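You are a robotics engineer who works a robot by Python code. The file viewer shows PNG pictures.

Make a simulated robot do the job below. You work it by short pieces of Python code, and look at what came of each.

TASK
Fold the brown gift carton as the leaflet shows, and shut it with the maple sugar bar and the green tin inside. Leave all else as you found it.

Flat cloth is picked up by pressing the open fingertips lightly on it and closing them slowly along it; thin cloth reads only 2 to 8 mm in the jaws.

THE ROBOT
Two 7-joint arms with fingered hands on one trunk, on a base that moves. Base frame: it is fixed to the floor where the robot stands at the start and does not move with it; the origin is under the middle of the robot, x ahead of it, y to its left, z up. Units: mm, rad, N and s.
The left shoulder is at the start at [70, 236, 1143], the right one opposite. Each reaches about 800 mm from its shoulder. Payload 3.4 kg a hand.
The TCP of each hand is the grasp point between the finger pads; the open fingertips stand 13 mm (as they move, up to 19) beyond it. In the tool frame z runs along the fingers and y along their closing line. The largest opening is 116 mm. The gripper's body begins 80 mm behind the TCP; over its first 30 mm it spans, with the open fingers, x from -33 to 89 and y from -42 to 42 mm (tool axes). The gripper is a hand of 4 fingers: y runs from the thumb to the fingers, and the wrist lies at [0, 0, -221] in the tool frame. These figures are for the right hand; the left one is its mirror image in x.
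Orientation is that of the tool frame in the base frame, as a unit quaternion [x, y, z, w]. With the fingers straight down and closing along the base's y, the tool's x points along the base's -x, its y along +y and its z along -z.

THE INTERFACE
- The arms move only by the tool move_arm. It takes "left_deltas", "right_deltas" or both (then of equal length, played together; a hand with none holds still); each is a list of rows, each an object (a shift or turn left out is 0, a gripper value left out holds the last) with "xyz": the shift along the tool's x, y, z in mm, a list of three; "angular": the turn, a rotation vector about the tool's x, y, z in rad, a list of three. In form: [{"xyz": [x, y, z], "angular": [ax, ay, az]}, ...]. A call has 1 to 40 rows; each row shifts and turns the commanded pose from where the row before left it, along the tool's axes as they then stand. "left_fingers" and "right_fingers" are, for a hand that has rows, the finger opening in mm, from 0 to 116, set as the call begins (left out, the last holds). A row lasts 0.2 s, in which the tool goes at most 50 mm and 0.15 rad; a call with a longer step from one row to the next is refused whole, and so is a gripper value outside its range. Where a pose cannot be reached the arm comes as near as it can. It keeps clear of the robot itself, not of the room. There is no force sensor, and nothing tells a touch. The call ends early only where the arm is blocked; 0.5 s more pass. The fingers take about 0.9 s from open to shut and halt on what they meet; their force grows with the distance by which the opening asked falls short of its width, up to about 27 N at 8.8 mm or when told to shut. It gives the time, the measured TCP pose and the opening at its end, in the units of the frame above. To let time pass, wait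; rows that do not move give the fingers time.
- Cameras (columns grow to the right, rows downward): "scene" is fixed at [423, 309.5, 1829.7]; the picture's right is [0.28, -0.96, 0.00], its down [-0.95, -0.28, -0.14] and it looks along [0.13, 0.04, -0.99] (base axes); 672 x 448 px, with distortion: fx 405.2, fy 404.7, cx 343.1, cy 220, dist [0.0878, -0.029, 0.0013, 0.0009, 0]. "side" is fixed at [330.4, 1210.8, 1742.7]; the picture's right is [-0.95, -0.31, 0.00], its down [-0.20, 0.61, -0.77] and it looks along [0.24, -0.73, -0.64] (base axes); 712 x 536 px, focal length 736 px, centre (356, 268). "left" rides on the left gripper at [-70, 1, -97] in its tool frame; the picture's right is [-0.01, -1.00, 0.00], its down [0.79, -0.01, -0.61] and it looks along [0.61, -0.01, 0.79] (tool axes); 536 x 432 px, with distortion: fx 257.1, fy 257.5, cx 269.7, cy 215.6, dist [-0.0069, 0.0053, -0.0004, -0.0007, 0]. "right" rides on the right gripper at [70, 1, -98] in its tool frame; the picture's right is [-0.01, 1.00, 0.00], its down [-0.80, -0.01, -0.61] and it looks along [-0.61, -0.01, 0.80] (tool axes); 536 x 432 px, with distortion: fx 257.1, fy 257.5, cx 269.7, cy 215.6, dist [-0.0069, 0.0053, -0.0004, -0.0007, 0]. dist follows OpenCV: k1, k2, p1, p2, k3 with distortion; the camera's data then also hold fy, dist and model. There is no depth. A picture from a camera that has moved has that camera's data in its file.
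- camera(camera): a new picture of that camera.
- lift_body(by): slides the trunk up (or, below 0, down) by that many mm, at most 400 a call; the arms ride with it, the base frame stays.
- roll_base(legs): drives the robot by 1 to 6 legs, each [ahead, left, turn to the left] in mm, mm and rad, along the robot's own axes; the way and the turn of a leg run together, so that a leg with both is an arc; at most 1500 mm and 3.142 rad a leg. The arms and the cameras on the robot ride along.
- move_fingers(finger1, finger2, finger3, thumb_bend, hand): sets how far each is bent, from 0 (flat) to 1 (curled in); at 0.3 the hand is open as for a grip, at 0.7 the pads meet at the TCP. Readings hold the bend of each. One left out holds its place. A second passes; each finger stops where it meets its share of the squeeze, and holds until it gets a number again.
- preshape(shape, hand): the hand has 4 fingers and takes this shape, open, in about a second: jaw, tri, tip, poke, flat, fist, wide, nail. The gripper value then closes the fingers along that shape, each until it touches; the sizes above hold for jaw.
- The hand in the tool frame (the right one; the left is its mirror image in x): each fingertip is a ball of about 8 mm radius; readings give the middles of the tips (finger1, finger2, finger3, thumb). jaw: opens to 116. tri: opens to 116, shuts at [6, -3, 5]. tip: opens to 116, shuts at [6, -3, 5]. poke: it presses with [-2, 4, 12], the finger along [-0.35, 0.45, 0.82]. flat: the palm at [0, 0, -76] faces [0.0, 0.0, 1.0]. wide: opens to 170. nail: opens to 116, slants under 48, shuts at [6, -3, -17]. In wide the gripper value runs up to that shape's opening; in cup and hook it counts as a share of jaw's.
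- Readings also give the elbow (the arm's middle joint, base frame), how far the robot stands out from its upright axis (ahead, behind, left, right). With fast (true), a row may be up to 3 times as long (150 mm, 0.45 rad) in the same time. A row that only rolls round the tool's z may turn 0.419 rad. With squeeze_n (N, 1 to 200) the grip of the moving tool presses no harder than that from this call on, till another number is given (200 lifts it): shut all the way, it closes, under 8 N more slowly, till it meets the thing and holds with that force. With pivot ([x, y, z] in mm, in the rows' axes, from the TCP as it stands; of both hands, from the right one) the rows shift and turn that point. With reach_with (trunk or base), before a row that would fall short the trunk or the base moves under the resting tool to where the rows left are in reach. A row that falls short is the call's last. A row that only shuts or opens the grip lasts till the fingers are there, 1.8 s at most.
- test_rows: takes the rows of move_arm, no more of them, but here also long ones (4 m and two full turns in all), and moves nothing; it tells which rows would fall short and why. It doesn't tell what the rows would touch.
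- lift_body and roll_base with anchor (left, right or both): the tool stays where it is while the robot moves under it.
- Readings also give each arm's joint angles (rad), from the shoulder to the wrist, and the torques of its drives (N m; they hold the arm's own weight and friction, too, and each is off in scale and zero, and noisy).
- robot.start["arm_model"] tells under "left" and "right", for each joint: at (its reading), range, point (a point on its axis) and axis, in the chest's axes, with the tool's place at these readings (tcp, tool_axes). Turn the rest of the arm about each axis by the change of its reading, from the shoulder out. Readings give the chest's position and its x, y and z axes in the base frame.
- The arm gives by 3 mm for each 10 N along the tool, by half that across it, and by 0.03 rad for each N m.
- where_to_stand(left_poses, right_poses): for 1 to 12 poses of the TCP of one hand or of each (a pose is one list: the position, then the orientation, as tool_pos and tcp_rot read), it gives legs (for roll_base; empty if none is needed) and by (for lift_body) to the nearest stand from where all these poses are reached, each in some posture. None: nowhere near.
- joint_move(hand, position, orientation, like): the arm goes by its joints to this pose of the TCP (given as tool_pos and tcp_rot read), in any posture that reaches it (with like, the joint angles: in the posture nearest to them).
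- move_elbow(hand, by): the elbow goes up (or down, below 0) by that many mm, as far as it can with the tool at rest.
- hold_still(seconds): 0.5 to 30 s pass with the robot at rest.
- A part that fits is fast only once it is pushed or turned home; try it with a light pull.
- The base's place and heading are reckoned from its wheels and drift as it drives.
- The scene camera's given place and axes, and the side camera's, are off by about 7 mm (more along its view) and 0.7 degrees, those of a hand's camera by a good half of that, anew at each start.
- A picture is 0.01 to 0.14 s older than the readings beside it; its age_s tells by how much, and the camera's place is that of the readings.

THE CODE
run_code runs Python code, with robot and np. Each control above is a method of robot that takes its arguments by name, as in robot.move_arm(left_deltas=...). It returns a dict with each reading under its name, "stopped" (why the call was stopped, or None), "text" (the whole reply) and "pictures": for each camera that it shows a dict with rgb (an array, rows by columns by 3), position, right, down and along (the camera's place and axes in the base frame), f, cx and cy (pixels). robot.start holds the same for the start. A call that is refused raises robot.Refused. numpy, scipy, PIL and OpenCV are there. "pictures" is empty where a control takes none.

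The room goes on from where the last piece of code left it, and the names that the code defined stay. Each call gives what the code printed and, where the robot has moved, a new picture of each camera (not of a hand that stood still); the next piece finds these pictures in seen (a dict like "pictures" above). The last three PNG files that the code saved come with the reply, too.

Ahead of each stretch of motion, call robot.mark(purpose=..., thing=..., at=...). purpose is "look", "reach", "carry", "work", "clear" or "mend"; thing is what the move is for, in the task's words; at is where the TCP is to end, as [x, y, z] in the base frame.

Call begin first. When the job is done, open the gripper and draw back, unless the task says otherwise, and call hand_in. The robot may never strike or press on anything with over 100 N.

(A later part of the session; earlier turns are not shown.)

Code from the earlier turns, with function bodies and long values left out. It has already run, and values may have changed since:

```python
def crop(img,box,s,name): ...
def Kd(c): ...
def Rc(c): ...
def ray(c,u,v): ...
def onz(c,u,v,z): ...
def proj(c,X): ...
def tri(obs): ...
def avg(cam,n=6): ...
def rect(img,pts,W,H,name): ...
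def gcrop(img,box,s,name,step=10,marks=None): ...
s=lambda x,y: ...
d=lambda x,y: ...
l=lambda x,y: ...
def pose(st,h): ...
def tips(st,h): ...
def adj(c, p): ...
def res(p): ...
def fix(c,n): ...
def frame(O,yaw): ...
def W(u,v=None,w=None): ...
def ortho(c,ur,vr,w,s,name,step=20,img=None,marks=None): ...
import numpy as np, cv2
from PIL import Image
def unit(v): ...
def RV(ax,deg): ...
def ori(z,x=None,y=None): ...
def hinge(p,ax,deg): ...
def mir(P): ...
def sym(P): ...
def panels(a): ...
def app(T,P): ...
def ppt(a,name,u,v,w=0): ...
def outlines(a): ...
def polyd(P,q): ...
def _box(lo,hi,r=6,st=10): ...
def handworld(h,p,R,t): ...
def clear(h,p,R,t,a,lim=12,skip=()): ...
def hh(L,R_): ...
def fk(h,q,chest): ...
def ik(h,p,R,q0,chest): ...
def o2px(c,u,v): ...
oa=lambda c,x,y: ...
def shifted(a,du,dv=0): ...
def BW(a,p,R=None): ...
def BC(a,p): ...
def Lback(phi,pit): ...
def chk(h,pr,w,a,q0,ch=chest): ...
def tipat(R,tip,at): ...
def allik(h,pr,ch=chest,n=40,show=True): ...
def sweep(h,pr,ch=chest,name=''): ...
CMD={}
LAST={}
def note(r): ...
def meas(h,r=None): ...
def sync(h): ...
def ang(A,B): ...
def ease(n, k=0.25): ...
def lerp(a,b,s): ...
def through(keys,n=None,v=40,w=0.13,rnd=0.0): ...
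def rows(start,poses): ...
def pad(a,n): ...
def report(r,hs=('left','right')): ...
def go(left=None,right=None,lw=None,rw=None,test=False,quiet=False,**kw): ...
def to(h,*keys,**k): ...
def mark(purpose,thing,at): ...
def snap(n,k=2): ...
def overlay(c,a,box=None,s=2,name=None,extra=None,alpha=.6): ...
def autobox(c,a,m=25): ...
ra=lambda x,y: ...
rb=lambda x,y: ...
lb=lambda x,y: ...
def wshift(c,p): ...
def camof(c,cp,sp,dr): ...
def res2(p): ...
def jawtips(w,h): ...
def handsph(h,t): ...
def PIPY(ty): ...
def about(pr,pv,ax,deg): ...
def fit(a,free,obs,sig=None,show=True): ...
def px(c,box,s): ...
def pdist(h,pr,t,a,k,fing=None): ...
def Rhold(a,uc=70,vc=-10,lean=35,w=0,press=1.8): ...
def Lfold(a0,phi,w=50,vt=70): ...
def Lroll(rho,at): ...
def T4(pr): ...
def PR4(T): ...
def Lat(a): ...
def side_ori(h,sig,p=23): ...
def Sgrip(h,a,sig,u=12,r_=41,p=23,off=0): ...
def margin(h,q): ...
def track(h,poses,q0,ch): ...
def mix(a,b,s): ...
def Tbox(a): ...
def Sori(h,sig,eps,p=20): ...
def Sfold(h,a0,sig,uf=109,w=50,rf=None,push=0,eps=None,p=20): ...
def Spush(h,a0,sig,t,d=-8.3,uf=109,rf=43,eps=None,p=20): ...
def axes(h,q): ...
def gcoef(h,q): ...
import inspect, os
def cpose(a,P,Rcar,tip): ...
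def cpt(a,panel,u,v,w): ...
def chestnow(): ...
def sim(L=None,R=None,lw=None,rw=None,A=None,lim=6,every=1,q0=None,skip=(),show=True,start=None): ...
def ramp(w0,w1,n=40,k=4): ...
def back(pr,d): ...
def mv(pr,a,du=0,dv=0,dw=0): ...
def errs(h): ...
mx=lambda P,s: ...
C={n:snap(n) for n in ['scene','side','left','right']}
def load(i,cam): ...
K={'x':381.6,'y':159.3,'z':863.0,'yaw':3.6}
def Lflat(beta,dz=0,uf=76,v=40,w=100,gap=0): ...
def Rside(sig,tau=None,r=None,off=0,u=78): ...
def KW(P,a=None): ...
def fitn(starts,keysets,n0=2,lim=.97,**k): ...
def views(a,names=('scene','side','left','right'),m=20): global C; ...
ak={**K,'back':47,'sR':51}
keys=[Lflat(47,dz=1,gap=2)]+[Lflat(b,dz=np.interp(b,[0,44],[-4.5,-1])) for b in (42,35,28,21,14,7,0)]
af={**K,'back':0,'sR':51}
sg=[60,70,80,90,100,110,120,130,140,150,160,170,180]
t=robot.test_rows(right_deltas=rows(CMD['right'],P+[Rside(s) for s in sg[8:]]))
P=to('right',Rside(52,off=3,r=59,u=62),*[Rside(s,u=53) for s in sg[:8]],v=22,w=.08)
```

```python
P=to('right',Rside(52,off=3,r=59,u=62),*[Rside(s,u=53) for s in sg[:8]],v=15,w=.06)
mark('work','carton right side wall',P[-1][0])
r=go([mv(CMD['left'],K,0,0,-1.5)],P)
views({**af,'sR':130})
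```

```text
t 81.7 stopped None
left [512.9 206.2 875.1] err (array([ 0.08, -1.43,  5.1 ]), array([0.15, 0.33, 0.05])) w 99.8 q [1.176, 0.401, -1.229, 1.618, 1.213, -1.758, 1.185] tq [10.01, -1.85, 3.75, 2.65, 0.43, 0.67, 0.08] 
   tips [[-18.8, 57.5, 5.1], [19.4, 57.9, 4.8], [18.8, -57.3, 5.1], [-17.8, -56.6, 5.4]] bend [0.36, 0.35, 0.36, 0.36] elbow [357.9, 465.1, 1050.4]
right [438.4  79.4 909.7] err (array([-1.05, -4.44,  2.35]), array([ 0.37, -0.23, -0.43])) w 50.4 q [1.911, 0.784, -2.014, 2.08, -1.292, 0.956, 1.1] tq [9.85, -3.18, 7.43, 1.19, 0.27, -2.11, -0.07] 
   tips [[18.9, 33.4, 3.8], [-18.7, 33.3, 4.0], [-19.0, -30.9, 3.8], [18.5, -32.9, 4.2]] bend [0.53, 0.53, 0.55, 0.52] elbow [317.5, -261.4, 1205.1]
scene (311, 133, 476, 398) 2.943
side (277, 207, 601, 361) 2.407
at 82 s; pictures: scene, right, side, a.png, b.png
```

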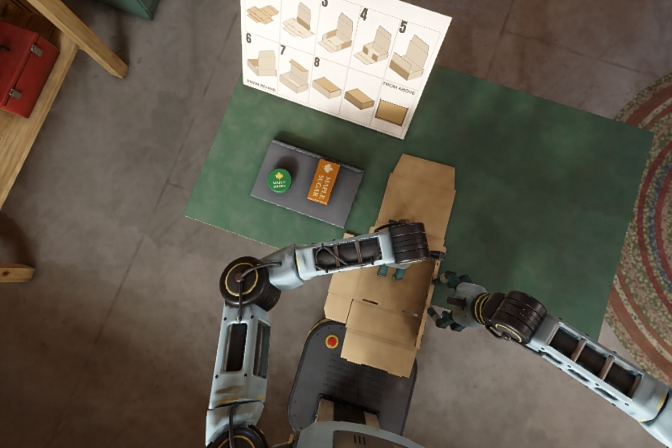

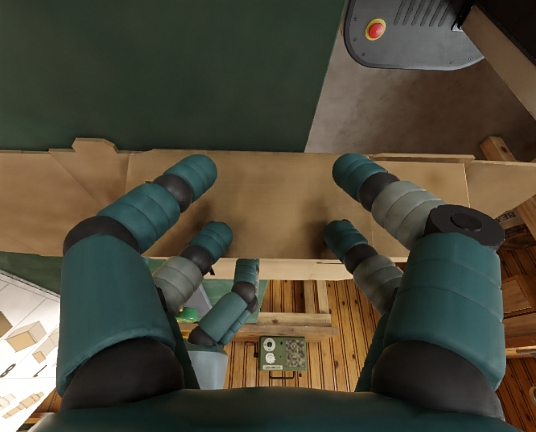

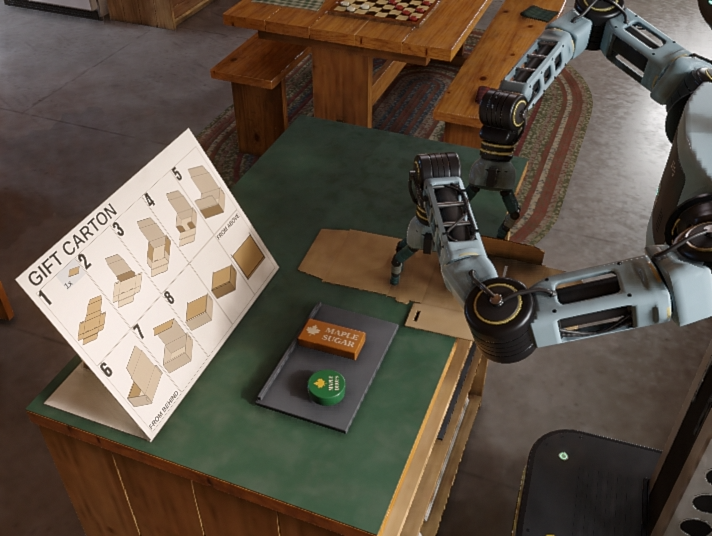

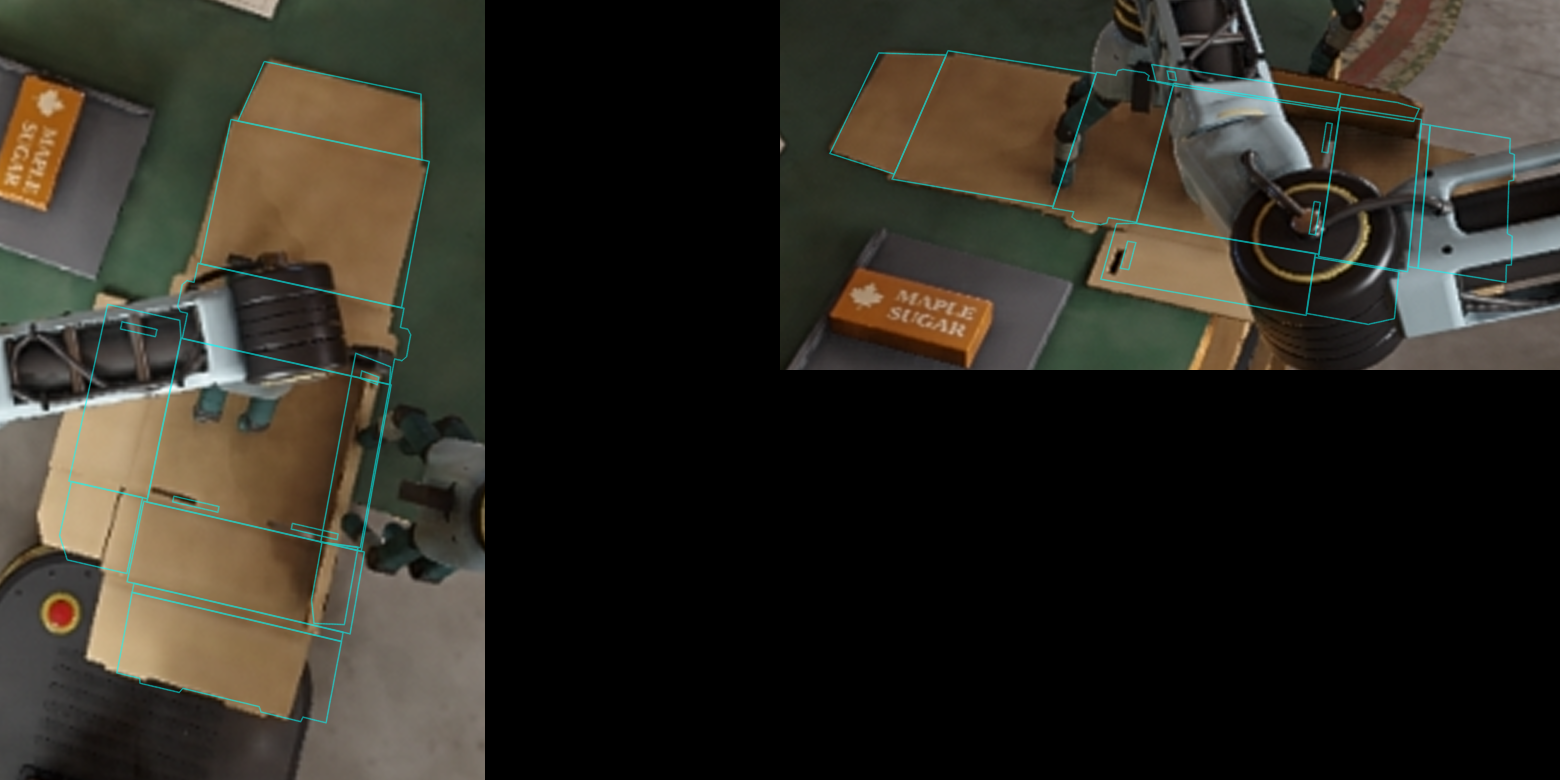

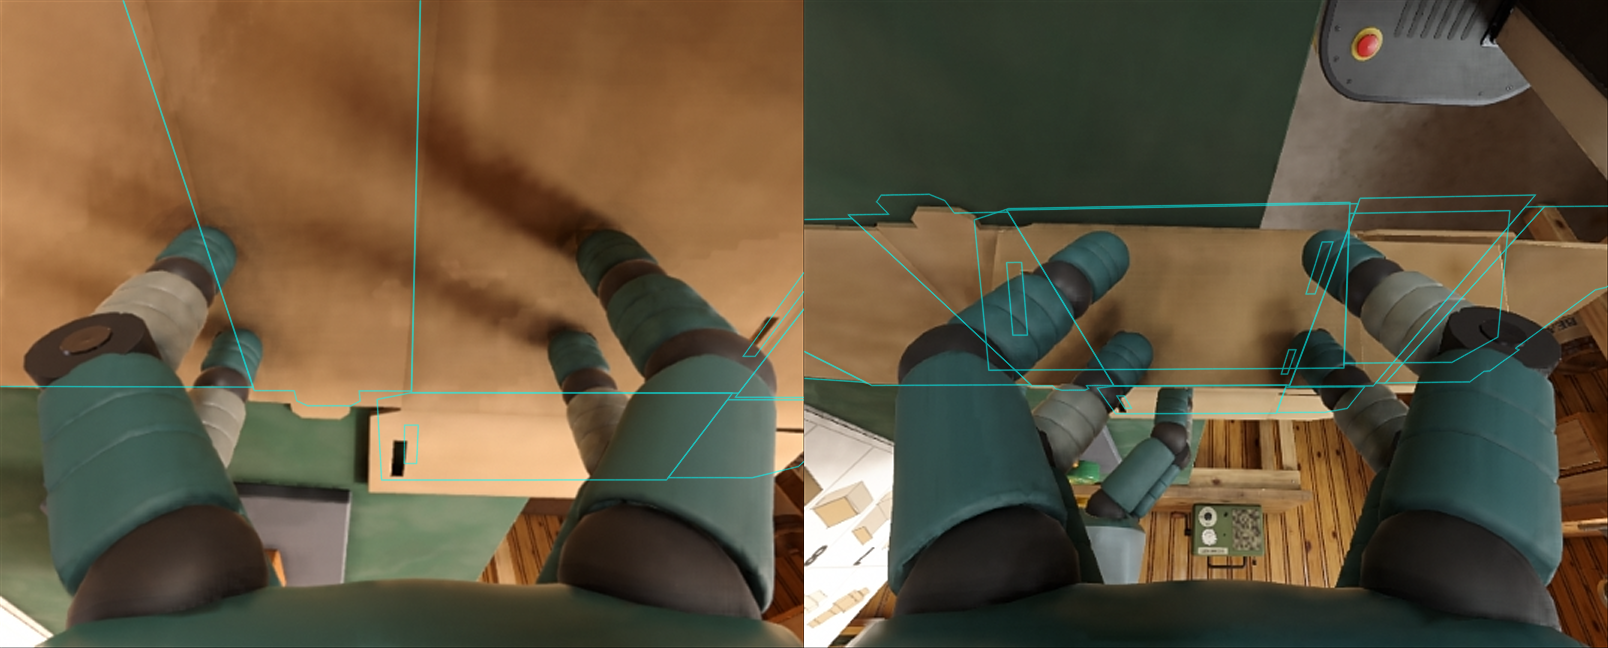

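```python
Image.fromarray(overlay(C['right'],None,(0,110,536,310),3)).save('a.png')
Image.fromarray(np.hstack([overlay(C['scene'],None,(315,220,465,390),5),overlay(C['side'],None,(440,200,610,370),5)])).save('b.png')
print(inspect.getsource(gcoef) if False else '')
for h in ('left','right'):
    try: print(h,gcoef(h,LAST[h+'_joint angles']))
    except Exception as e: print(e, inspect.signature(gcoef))
```

```text
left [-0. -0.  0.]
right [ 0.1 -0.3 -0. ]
at 82 s; pictures: a.png, b.png
```

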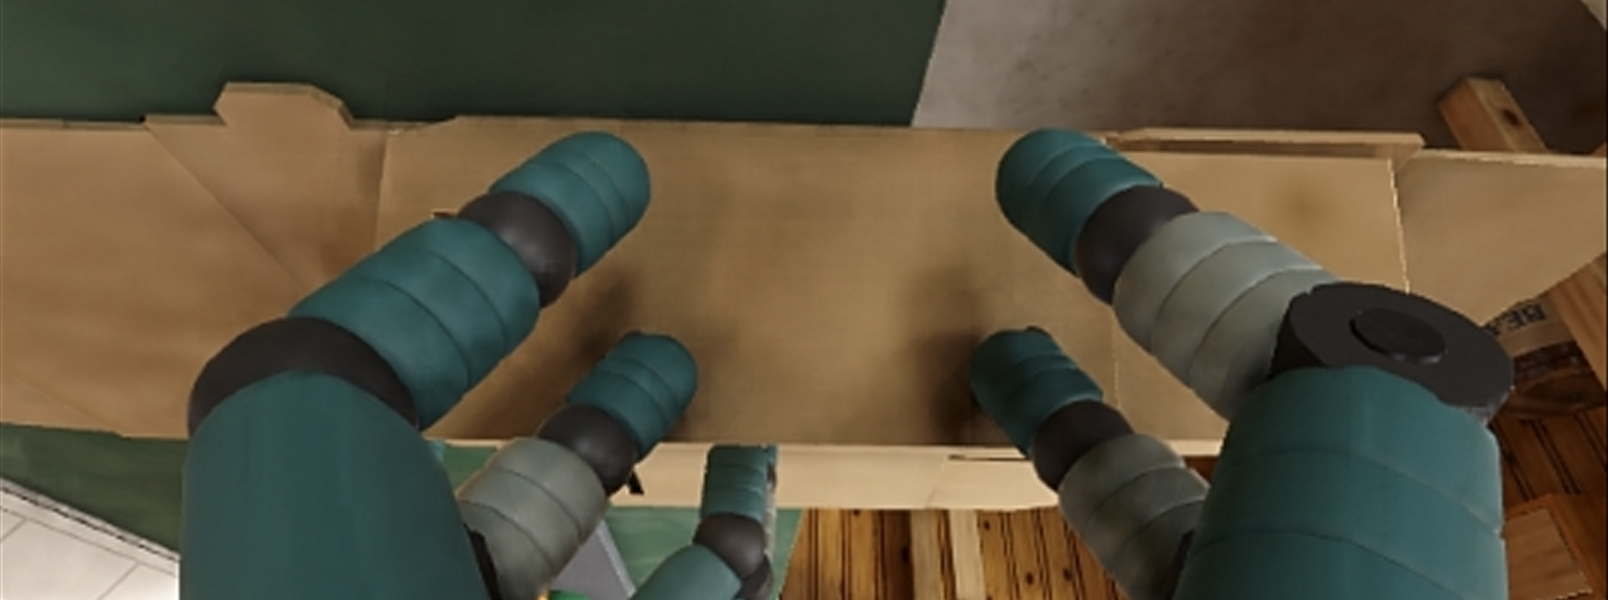

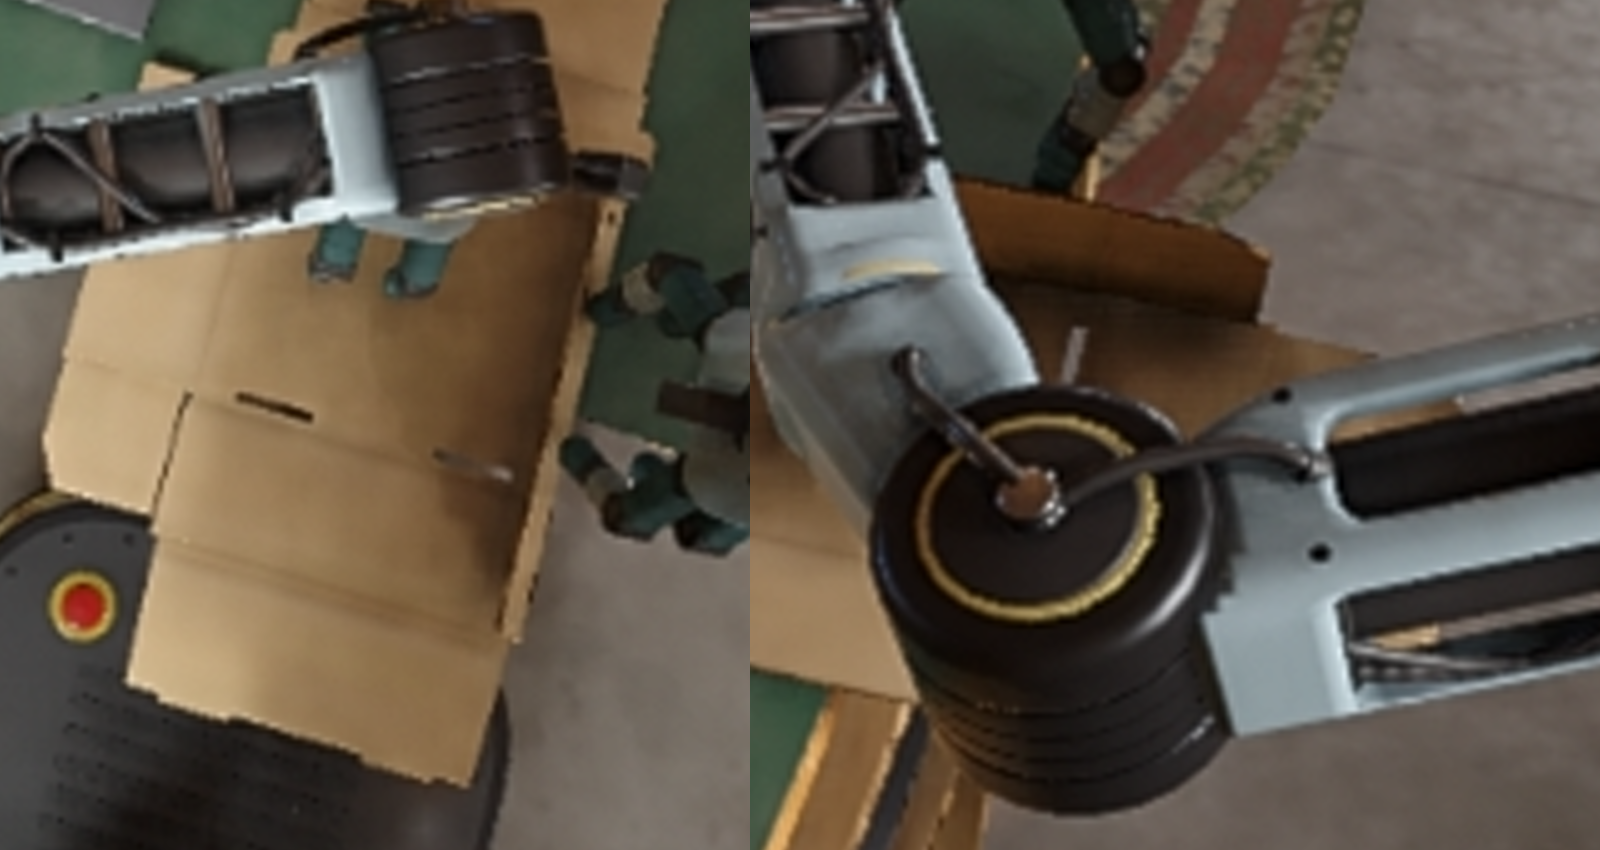

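```python
S=px(C['scene'],(315,220),5);D=px(C['side'],(440-150,200),5);Rr=px(C['right'],(0,110),3)
obs=[S('slotL',274,407),S('slotR',473,466),S('inL',127,684),S('inR',471,786),S('eL0',152,514),S('sLb',146,61),S('eL',50,483),S('eR',499,628),
 D('eR',1270,262),D('eR2',1224,229),D('eR0',1259,324),D('slotR',1073,357),
 Rr(('back',194,-85,0),146,122),Rr(('sR',145,-90,-3),388,131),Rr(('eR',-59,-90,-3),1391,160),Rr(('front',-65,-88.5,0),1423,148)]
g4=fit({**K,'y':175,'yaw':0.5,'sR':100,'roll':0,'vedge':86},['x','y','yaw','sR','roll','eR'],obs,{'roll':2,'eR':1})
print(clear('right',*meas('right'),LAST['right_fingertips'],g4))
print([BC(g4,t).round(1) for t in tips(LAST,'right')])
def jac(h,q,p=None):
    q=np.array(q,float);p0,R0,_=fk(h,q,chestnow());J=[]
    for i in range(7):
        d=q.copy();d[i]+=1e-5;p1,R1,_=fk(h,d,chestnow());J.append((p1-p0)/1e-5/1000)
    return np.array(J)
print(np.round(jac('right',LAST['right_joint angles']),3).tolist())
Image.fromarray(np.hstack([overlay(C['left'],g4,None,1.5),overlay(C['right'],g4,None,1.5)])).save('b.png')
```

```text
{'x': '380.3+-0.6', 'y': '177.8+-0.7', 'yaw': '0.1+-0.2', 'sR': '111.1+-1.5', 'roll': '-0.4+-0.4', 'eR': '0.4+-0.6'} cam shifts [-0.   0.  -0.   0.2  0.1 -0.1 -1.4 -1.   0.8]
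[('slotL', [0.2, -0.2]), ('slotR', [-0.0, -0.4]), ('inL', [-0.4, -0.5]), ('inR', [0.0, 0.1]), ('eL0', [-0.1, 0.1]), ('sLb', [0.1, -0.3]), ('eL', [0.5, 0.5]), ('eR', [-0.1, 0.5]), ('eR', [0.5, -0.9]), ('eR2', [1.2, 0.9]), ('eR0', [-0.3, -0.1]), ('slotR', [-0.1, -0.3]), (('back', 194, -85, 0), [0.5, -0.7]), (('sR', 145, -90, -3), [-0.7, 1.0]), (('eR', -59, -90, -3), [0.2, 0.8]), (('front', -65, -88.5, 0), [-0.4, -1.7])]
['sR:f3t 1.8(out)']
[array([  25.4, -116.3,   37.7]), array([ 23.6, -81. ,  50.6]), array([ 87.7, -77.4,  51.1]), array([  91.6, -112.3,   37.8])]
[[0.23, -0.0, 0.327], [0.158, -0.231, 0.056], [0.122, 0.231, 0.343], [-0.415, 0.112, -0.043], [-0.165, 0.068, 0.027], [-0.09, -0.19, -0.07], [-0.0, -0.0, 0.0]]
at 82 s; pictures: b.png
```

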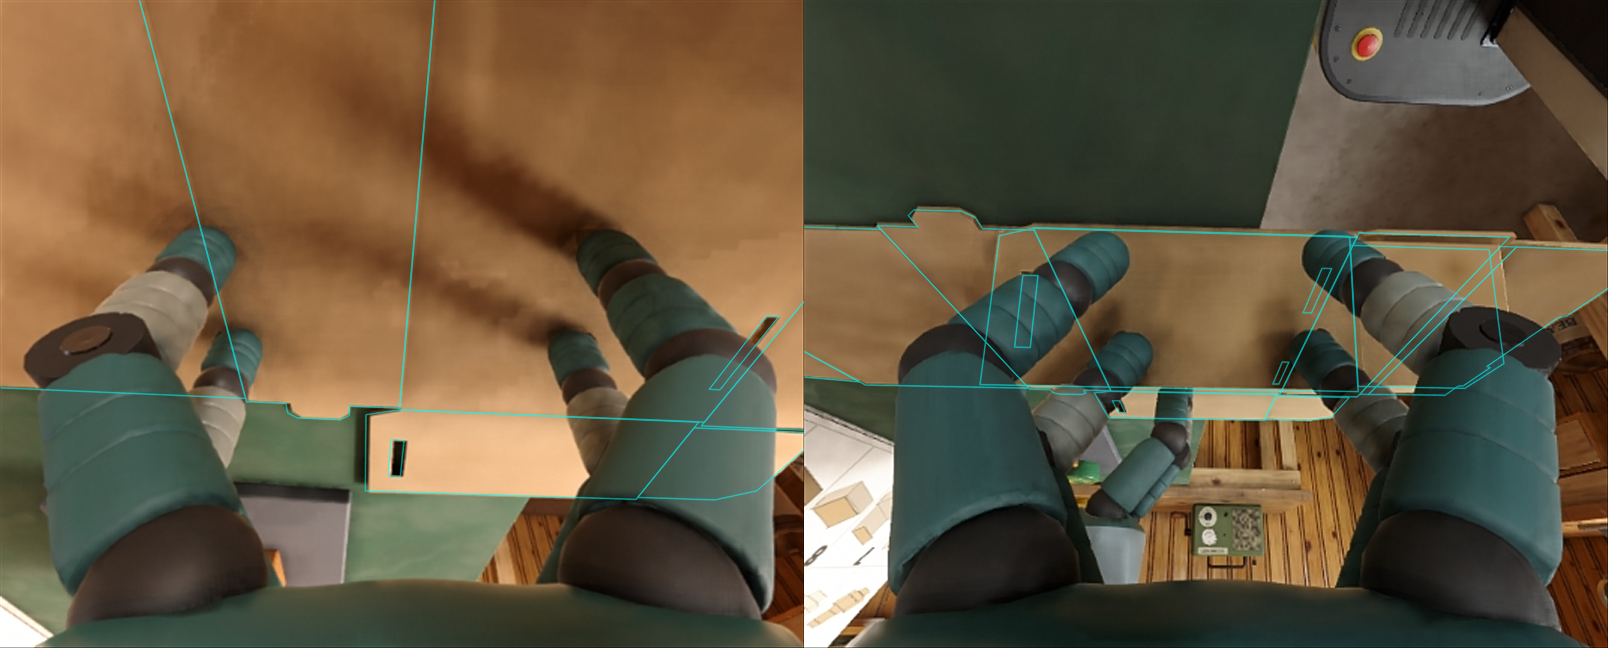

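```python
K={'x':380.3,'y':177.8,'z':863.0,'yaw':0.1}
go(left=to('left',mv(CMD['left'],K,0,0,-4.5),n=2),quiet=True);report(LAST)
nrm=Tbox(K)[:3,:3]@panels({'sR':113})['sR'][:3,2]
print(nrm)
r=go(right=to('right',(CMD['right'][0]+nrm*4,CMD['right'][1]),n=3))
Cn={n:snap(n) for n in ['side','right','scene']}
Image.fromarray(np.vstack([overlay(C['right'],None,(0,110,536,310),3),overlay(Cn['right'],None,(0,110,536,310),3)])).save('a.png')
Image.fromarray(np.hstack([overlay(C['side'],None,(470,210,570,290),8),overlay(Cn['side'],None,(470,210,570,290),8)])).save('b.png')
```

```text
t 82.8 stopped None
left [513.3 206.1 874.9] err (array([ 0.48, -1.53,  9.4 ]), array([0.16, 0.01, 0.13])) w 100.1 q [1.176, 0.398, -1.23, 1.611, 1.21, -1.754, 1.182] tq [5.97, -1.25, 1.07, 1.94, 0.56, 0.64, 0.03] 
   tips [[-18.8, 57.5, 5.1], [19.4, 57.9, 4.8], [19.5, -57.5, 4.7], [-18.6, -57.9, 5.7]] bend [0.36, 0.36, 0.36, 0.35] elbow [358.1, 463.5, 1051.4]
right [436.9  79.7 910.9] err (array([-2.55, -4.14,  3.55]), array([ 0.22, -0.39, -0.46])) w 50.4 q [1.911, 0.784, -2.014, 2.08, -1.292, 0.956, 1.098] tq [9.5, -3.49, 7.76, 0.1, 0.16, -2.36, -0.1] 
   tips [[18.9, 33.4, 3.8], [-18.7, 33.3, 4.0], [-19.0, -31.3, 4.3], [18.5, -32.9, 4.2]] bend [0.53, 0.53, 0.54, 0.52] elbow [315.4, -260.8, 1200.9]
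[-0.   0.9 -0.4]
t 84.1 stopped None
left [513.  206.3 874.7] err (array([ 0.18, -1.33,  9.2 ]), array([0.16, 0.17, 0.05])) w 98.7 q [1.175, 0.4, -1.229, 1.609, 1.213, -1.754, 1.178] tq [5.86, -1.58, 0.99, 2.65, 0.71, 1.0, 0.12] 
   tips [[-18.7, 59.2, 3.8], [19.2, 57.6, 4.1], [19.5, -57.5, 4.7], [-18.3, -57.9, 3.8]] bend [0.35, 0.36, 0.35, 0.36] elbow [358.1, 463.5, 1051.4]
right [437.2  82.  910.8] err (array([-2.25, -5.52,  5.01]), array([ 0.37, -0.36, -0.62])) w 50.7 q [1.909, 0.773, -2.012, 2.079, -1.299, 0.951, 1.112] tq [8.58, -4.39, 7.69, 0.7, 0.16, -3.36, -0.15] 
   tips [[18.9, 33.4, 3.8], [-18.7, 33.3, 4.0], [-19.5, -32.0, 4.7], [18.5, -32.9, 4.2]] bend [0.53, 0.53, 0.53, 0.52] elbow [315.7, -260.9, 1201.0]
at 84 s; pictures: scene, side, a.png, b.png
```

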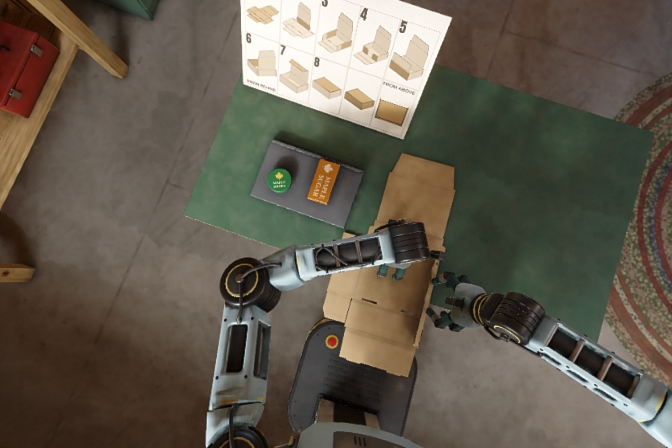

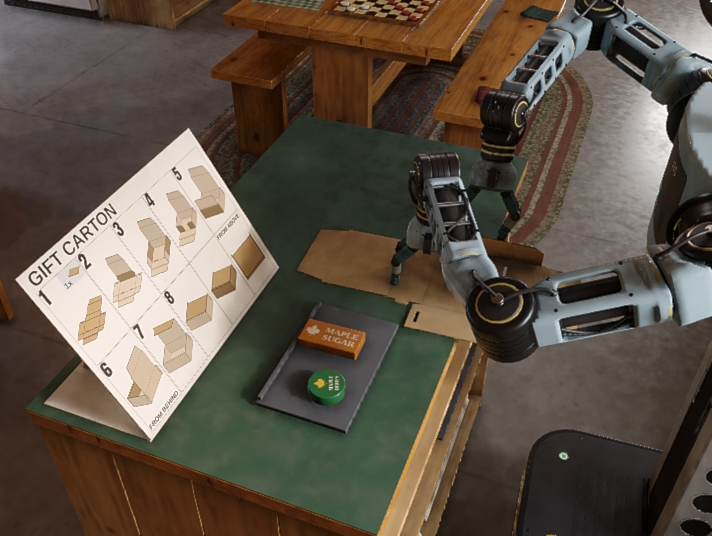

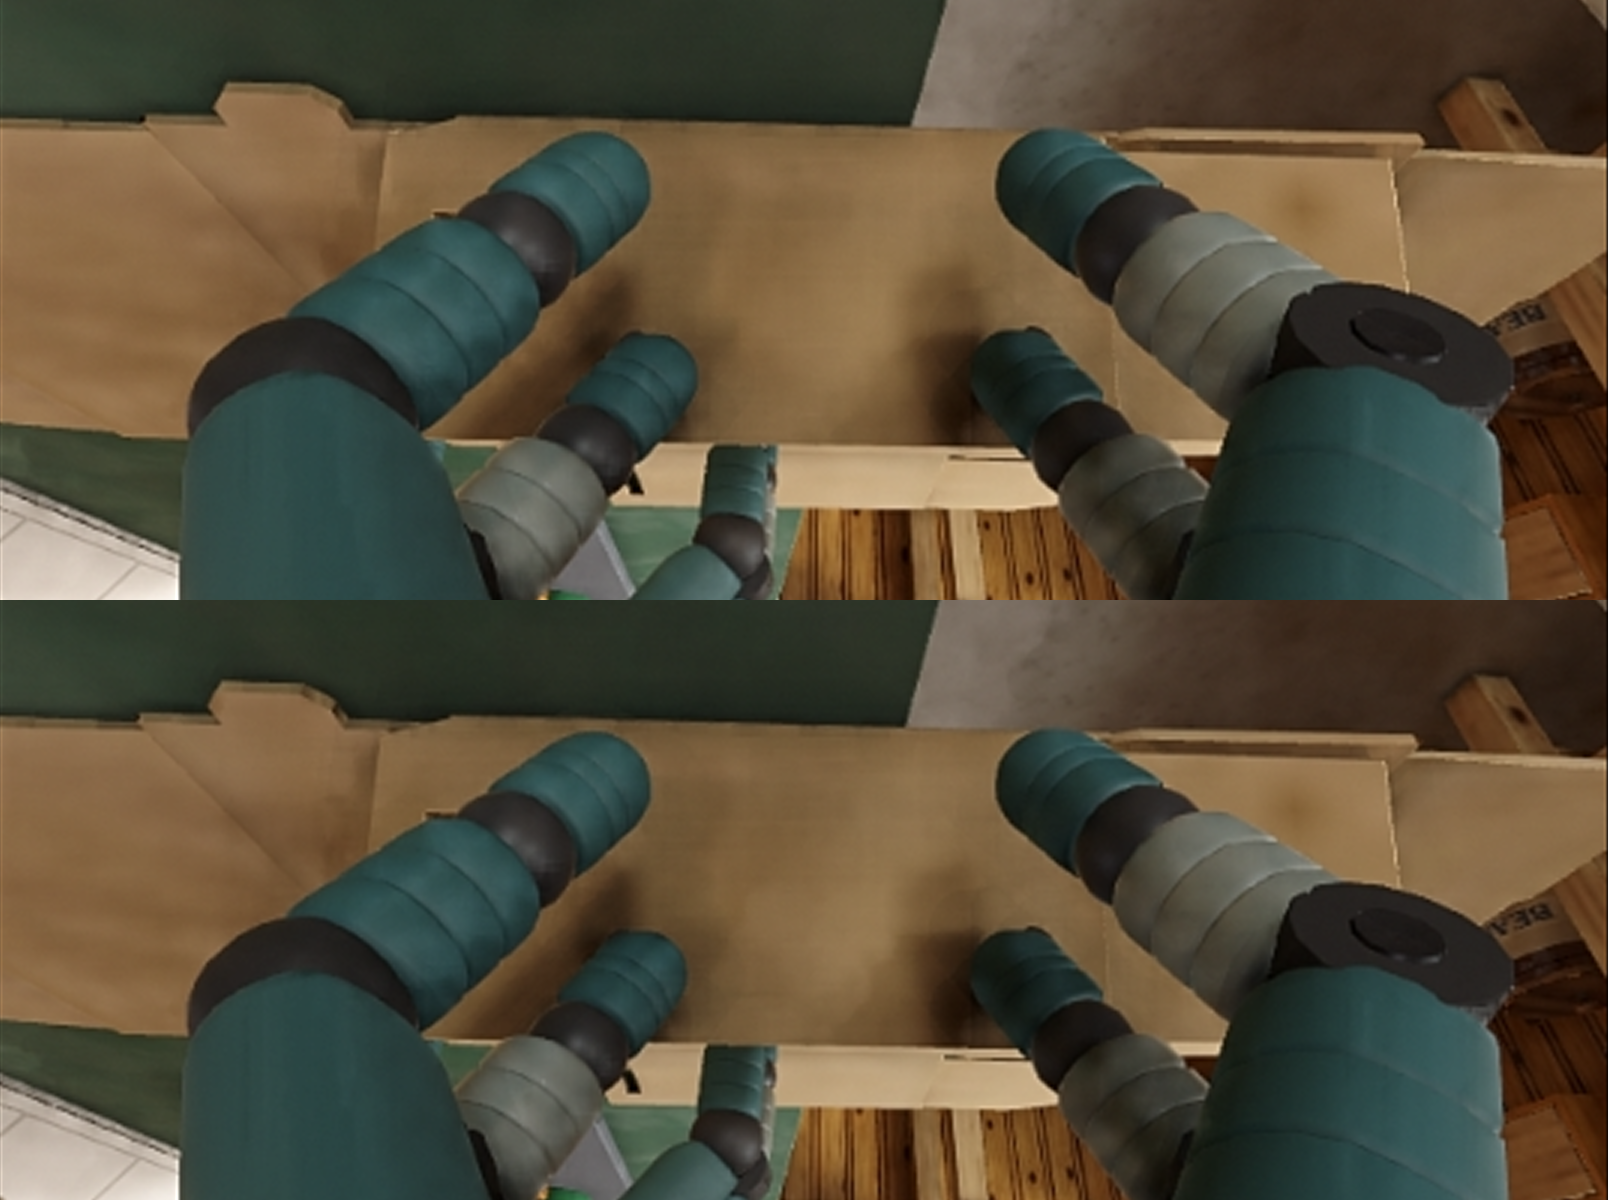

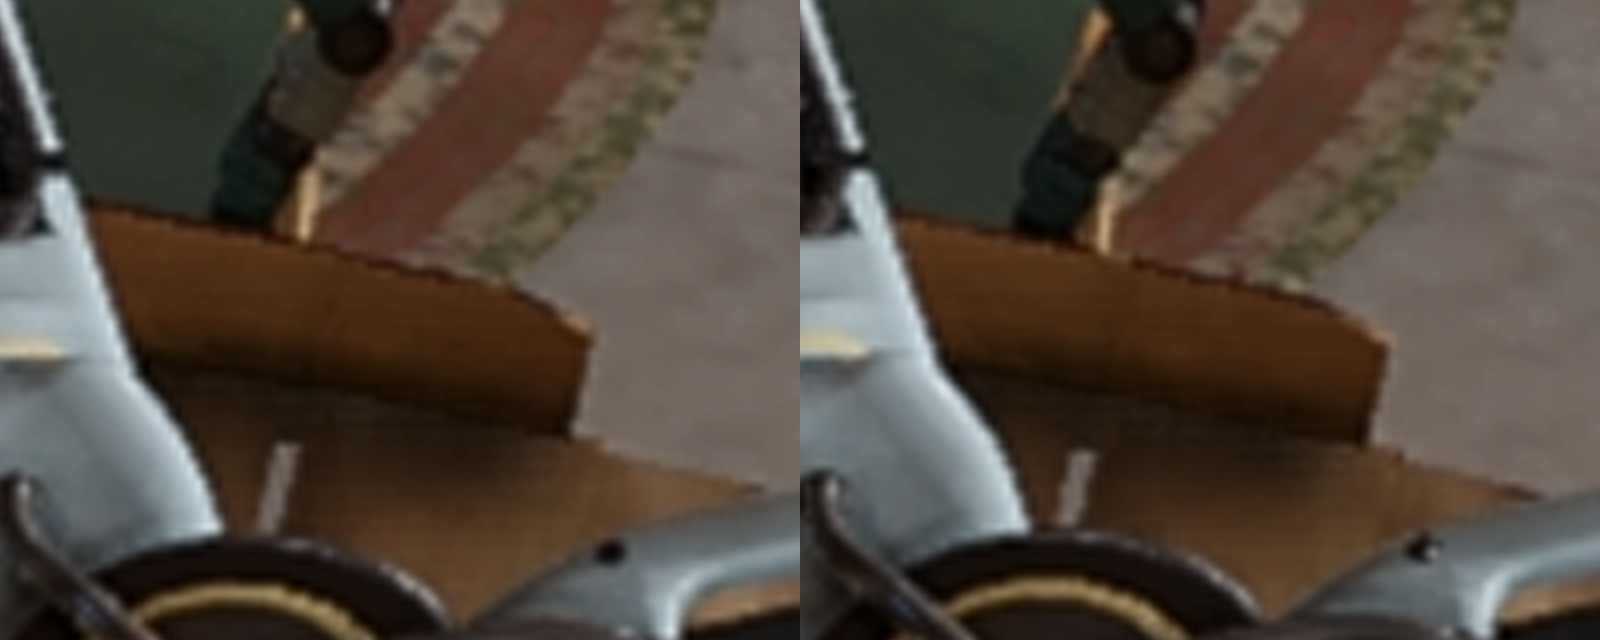

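```python
K={'x':380.6,'y':179.8,'z':863.0,'yaw':-0.4}
P=to('right',*[Rside(s,u=54,r=np.interp(s,[50,105],[58,48]),tau=np.interp(s,[50,105],[38,22])) for s in (105,95,85,75,65,55)],Rside(52,u=54,off=3,r=59,tau=38),v=18,w=.07)
mark('clear','carton right side wall',P[-1][0])
r=go(to('left',mv(CMD['left'],K,0,0,4),n=6),P)
views({**K,'back':0,'sR':52})
```

```text
t 87.1 stopped None
left [511.8 206.5 875.4] err (array([-1.02, -1.13,  5.9 ]), array([0.15, 0.49, 0.05])) w 97.3 q [1.178, 0.398, -1.227, 1.616, 1.216, -1.763, 1.187] tq [6.82, 0.26, 1.56, 1.65, 0.23, -0.11, 0.04] 
   tips [[-19.1, 56.5, 4.9], [19.5, 54.0, 4.6], [18.6, -53.2, 5.7], [-17.7, -57.1, 5.2]] bend [0.37, 0.38, 0.39, 0.36] elbow [359.3, 465.2, 1050.4]
right [433.4  26.4 893.5] err (array([-0.15, -2.41,  0.77]), array([ 0.2 ,  0.05, -0.01])) w 50.9 q [1.745, 1.178, -2.009, 2.135, -1.148, 0.799, 0.693] tq [9.67, -0.72, 7.26, 1.38, 0.13, -0.47, 0.05] 
   tips [[18.9, 33.4, 3.8], [-18.7, 33.3, 4.0], [-18.7, -34.0, 4.8], [18.5, -32.9, 4.2]] bend [0.53, 0.53, 0.52, 0.52] elbow [240.6, -328.6, 1153.3]
scene (302, 132, 482, 397) 2.943
side (276, 191, 603, 370) 2.385
at 87 s; pictures: scene, right, side, a.png, b.png
```

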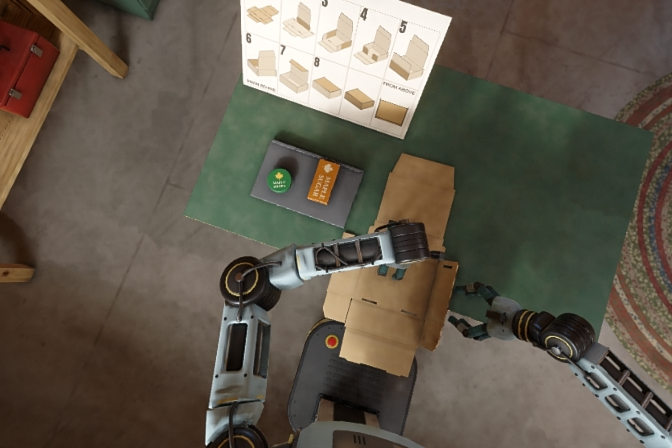

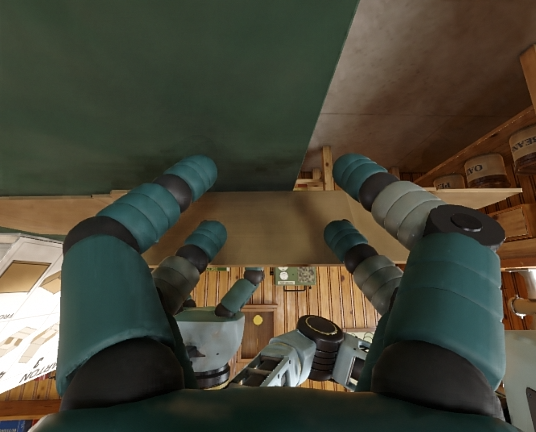

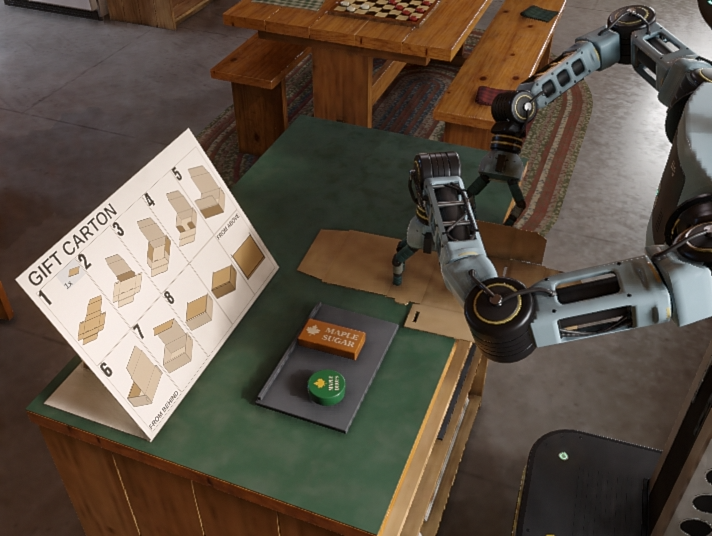

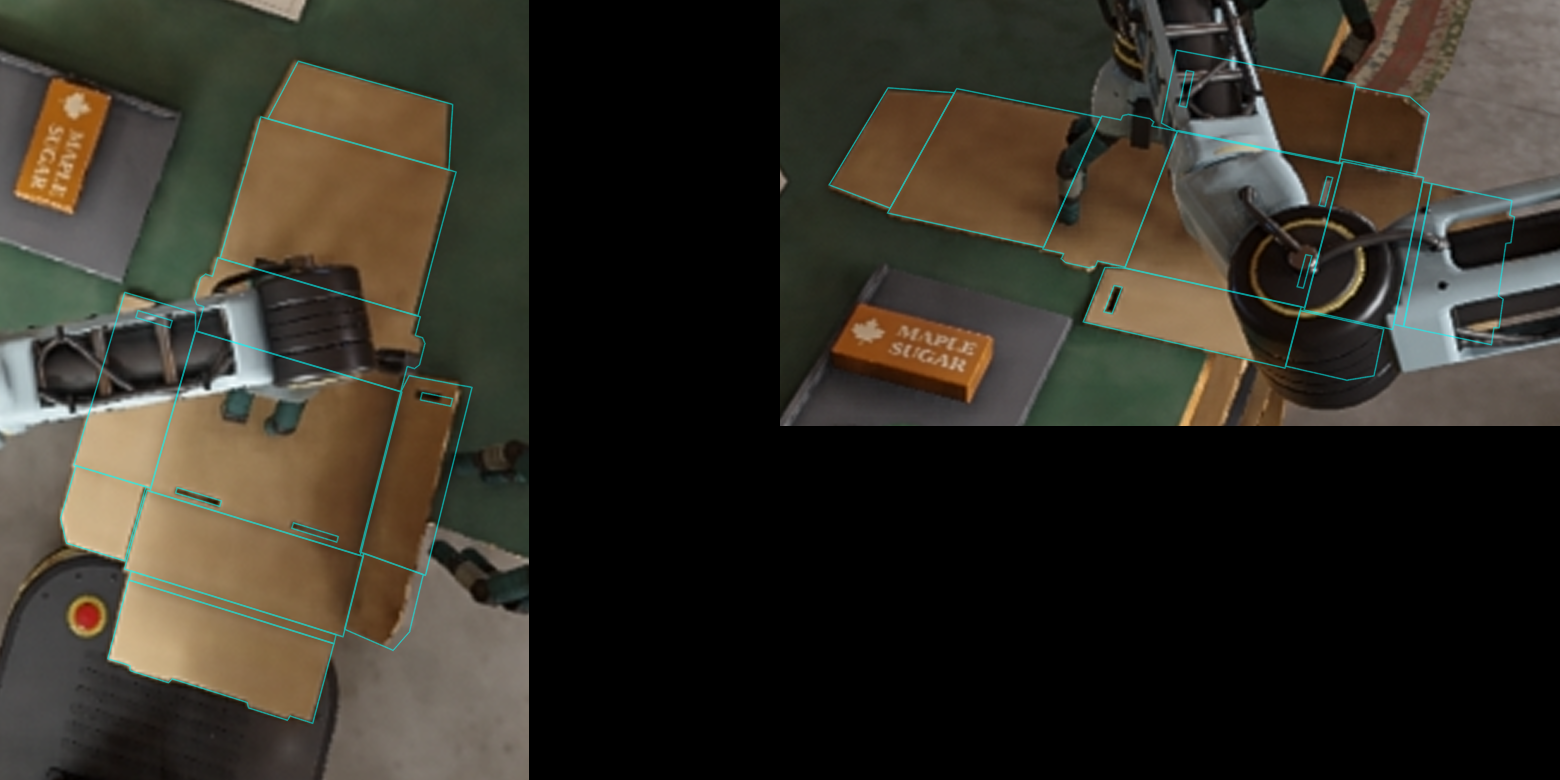

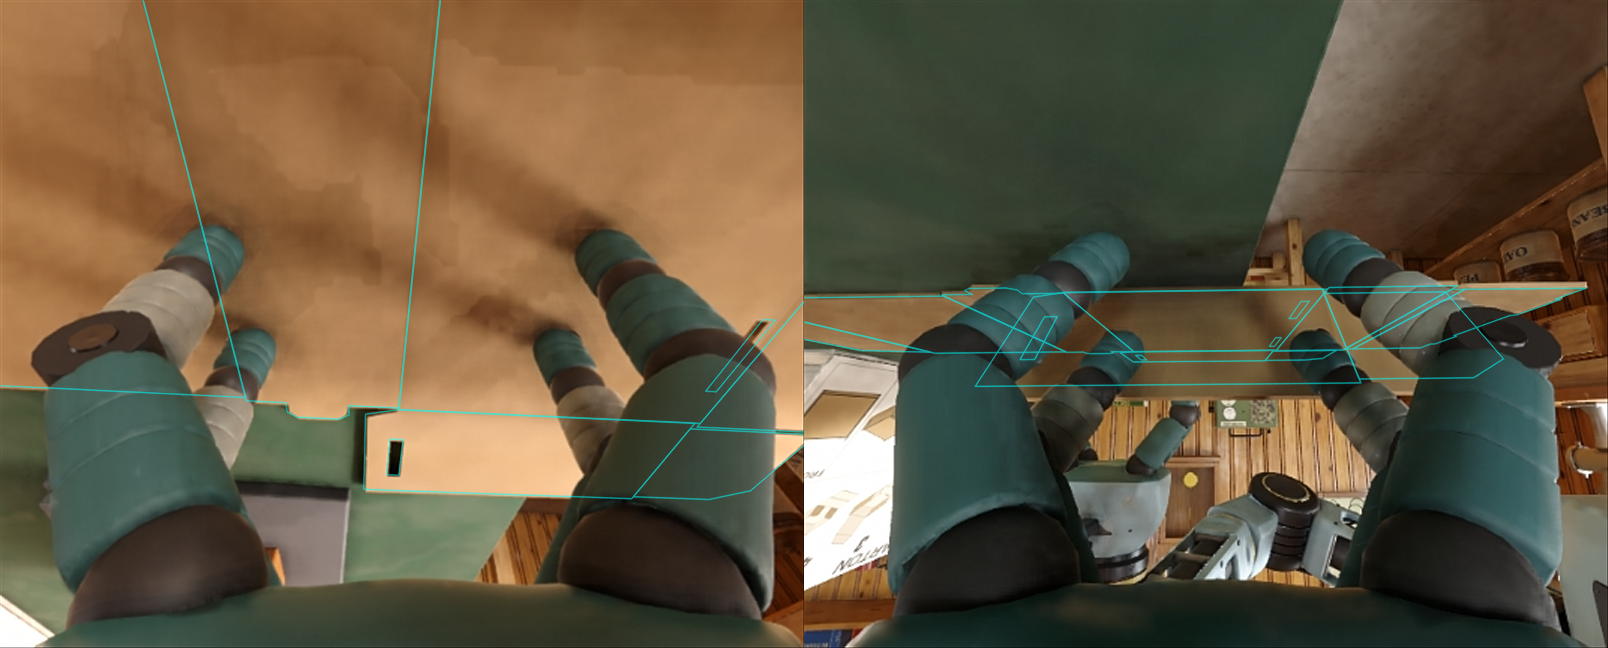

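```python
i1=overlay(C['scene'],{**K,'sR':62},(400,245,480,365),7);i2=overlay(C['scene'],None,(400,245,480,365),7)
Image.fromarray(np.hstack([i1,i2])).save('a.png')
Image.fromarray(np.vstack([overlay(C['right'],{**K,'sR':s},(130,170,400,290),4) for s in (59,63)])).save('b.png')
```

```text
at 87 s; pictures: a.png, b.png
```

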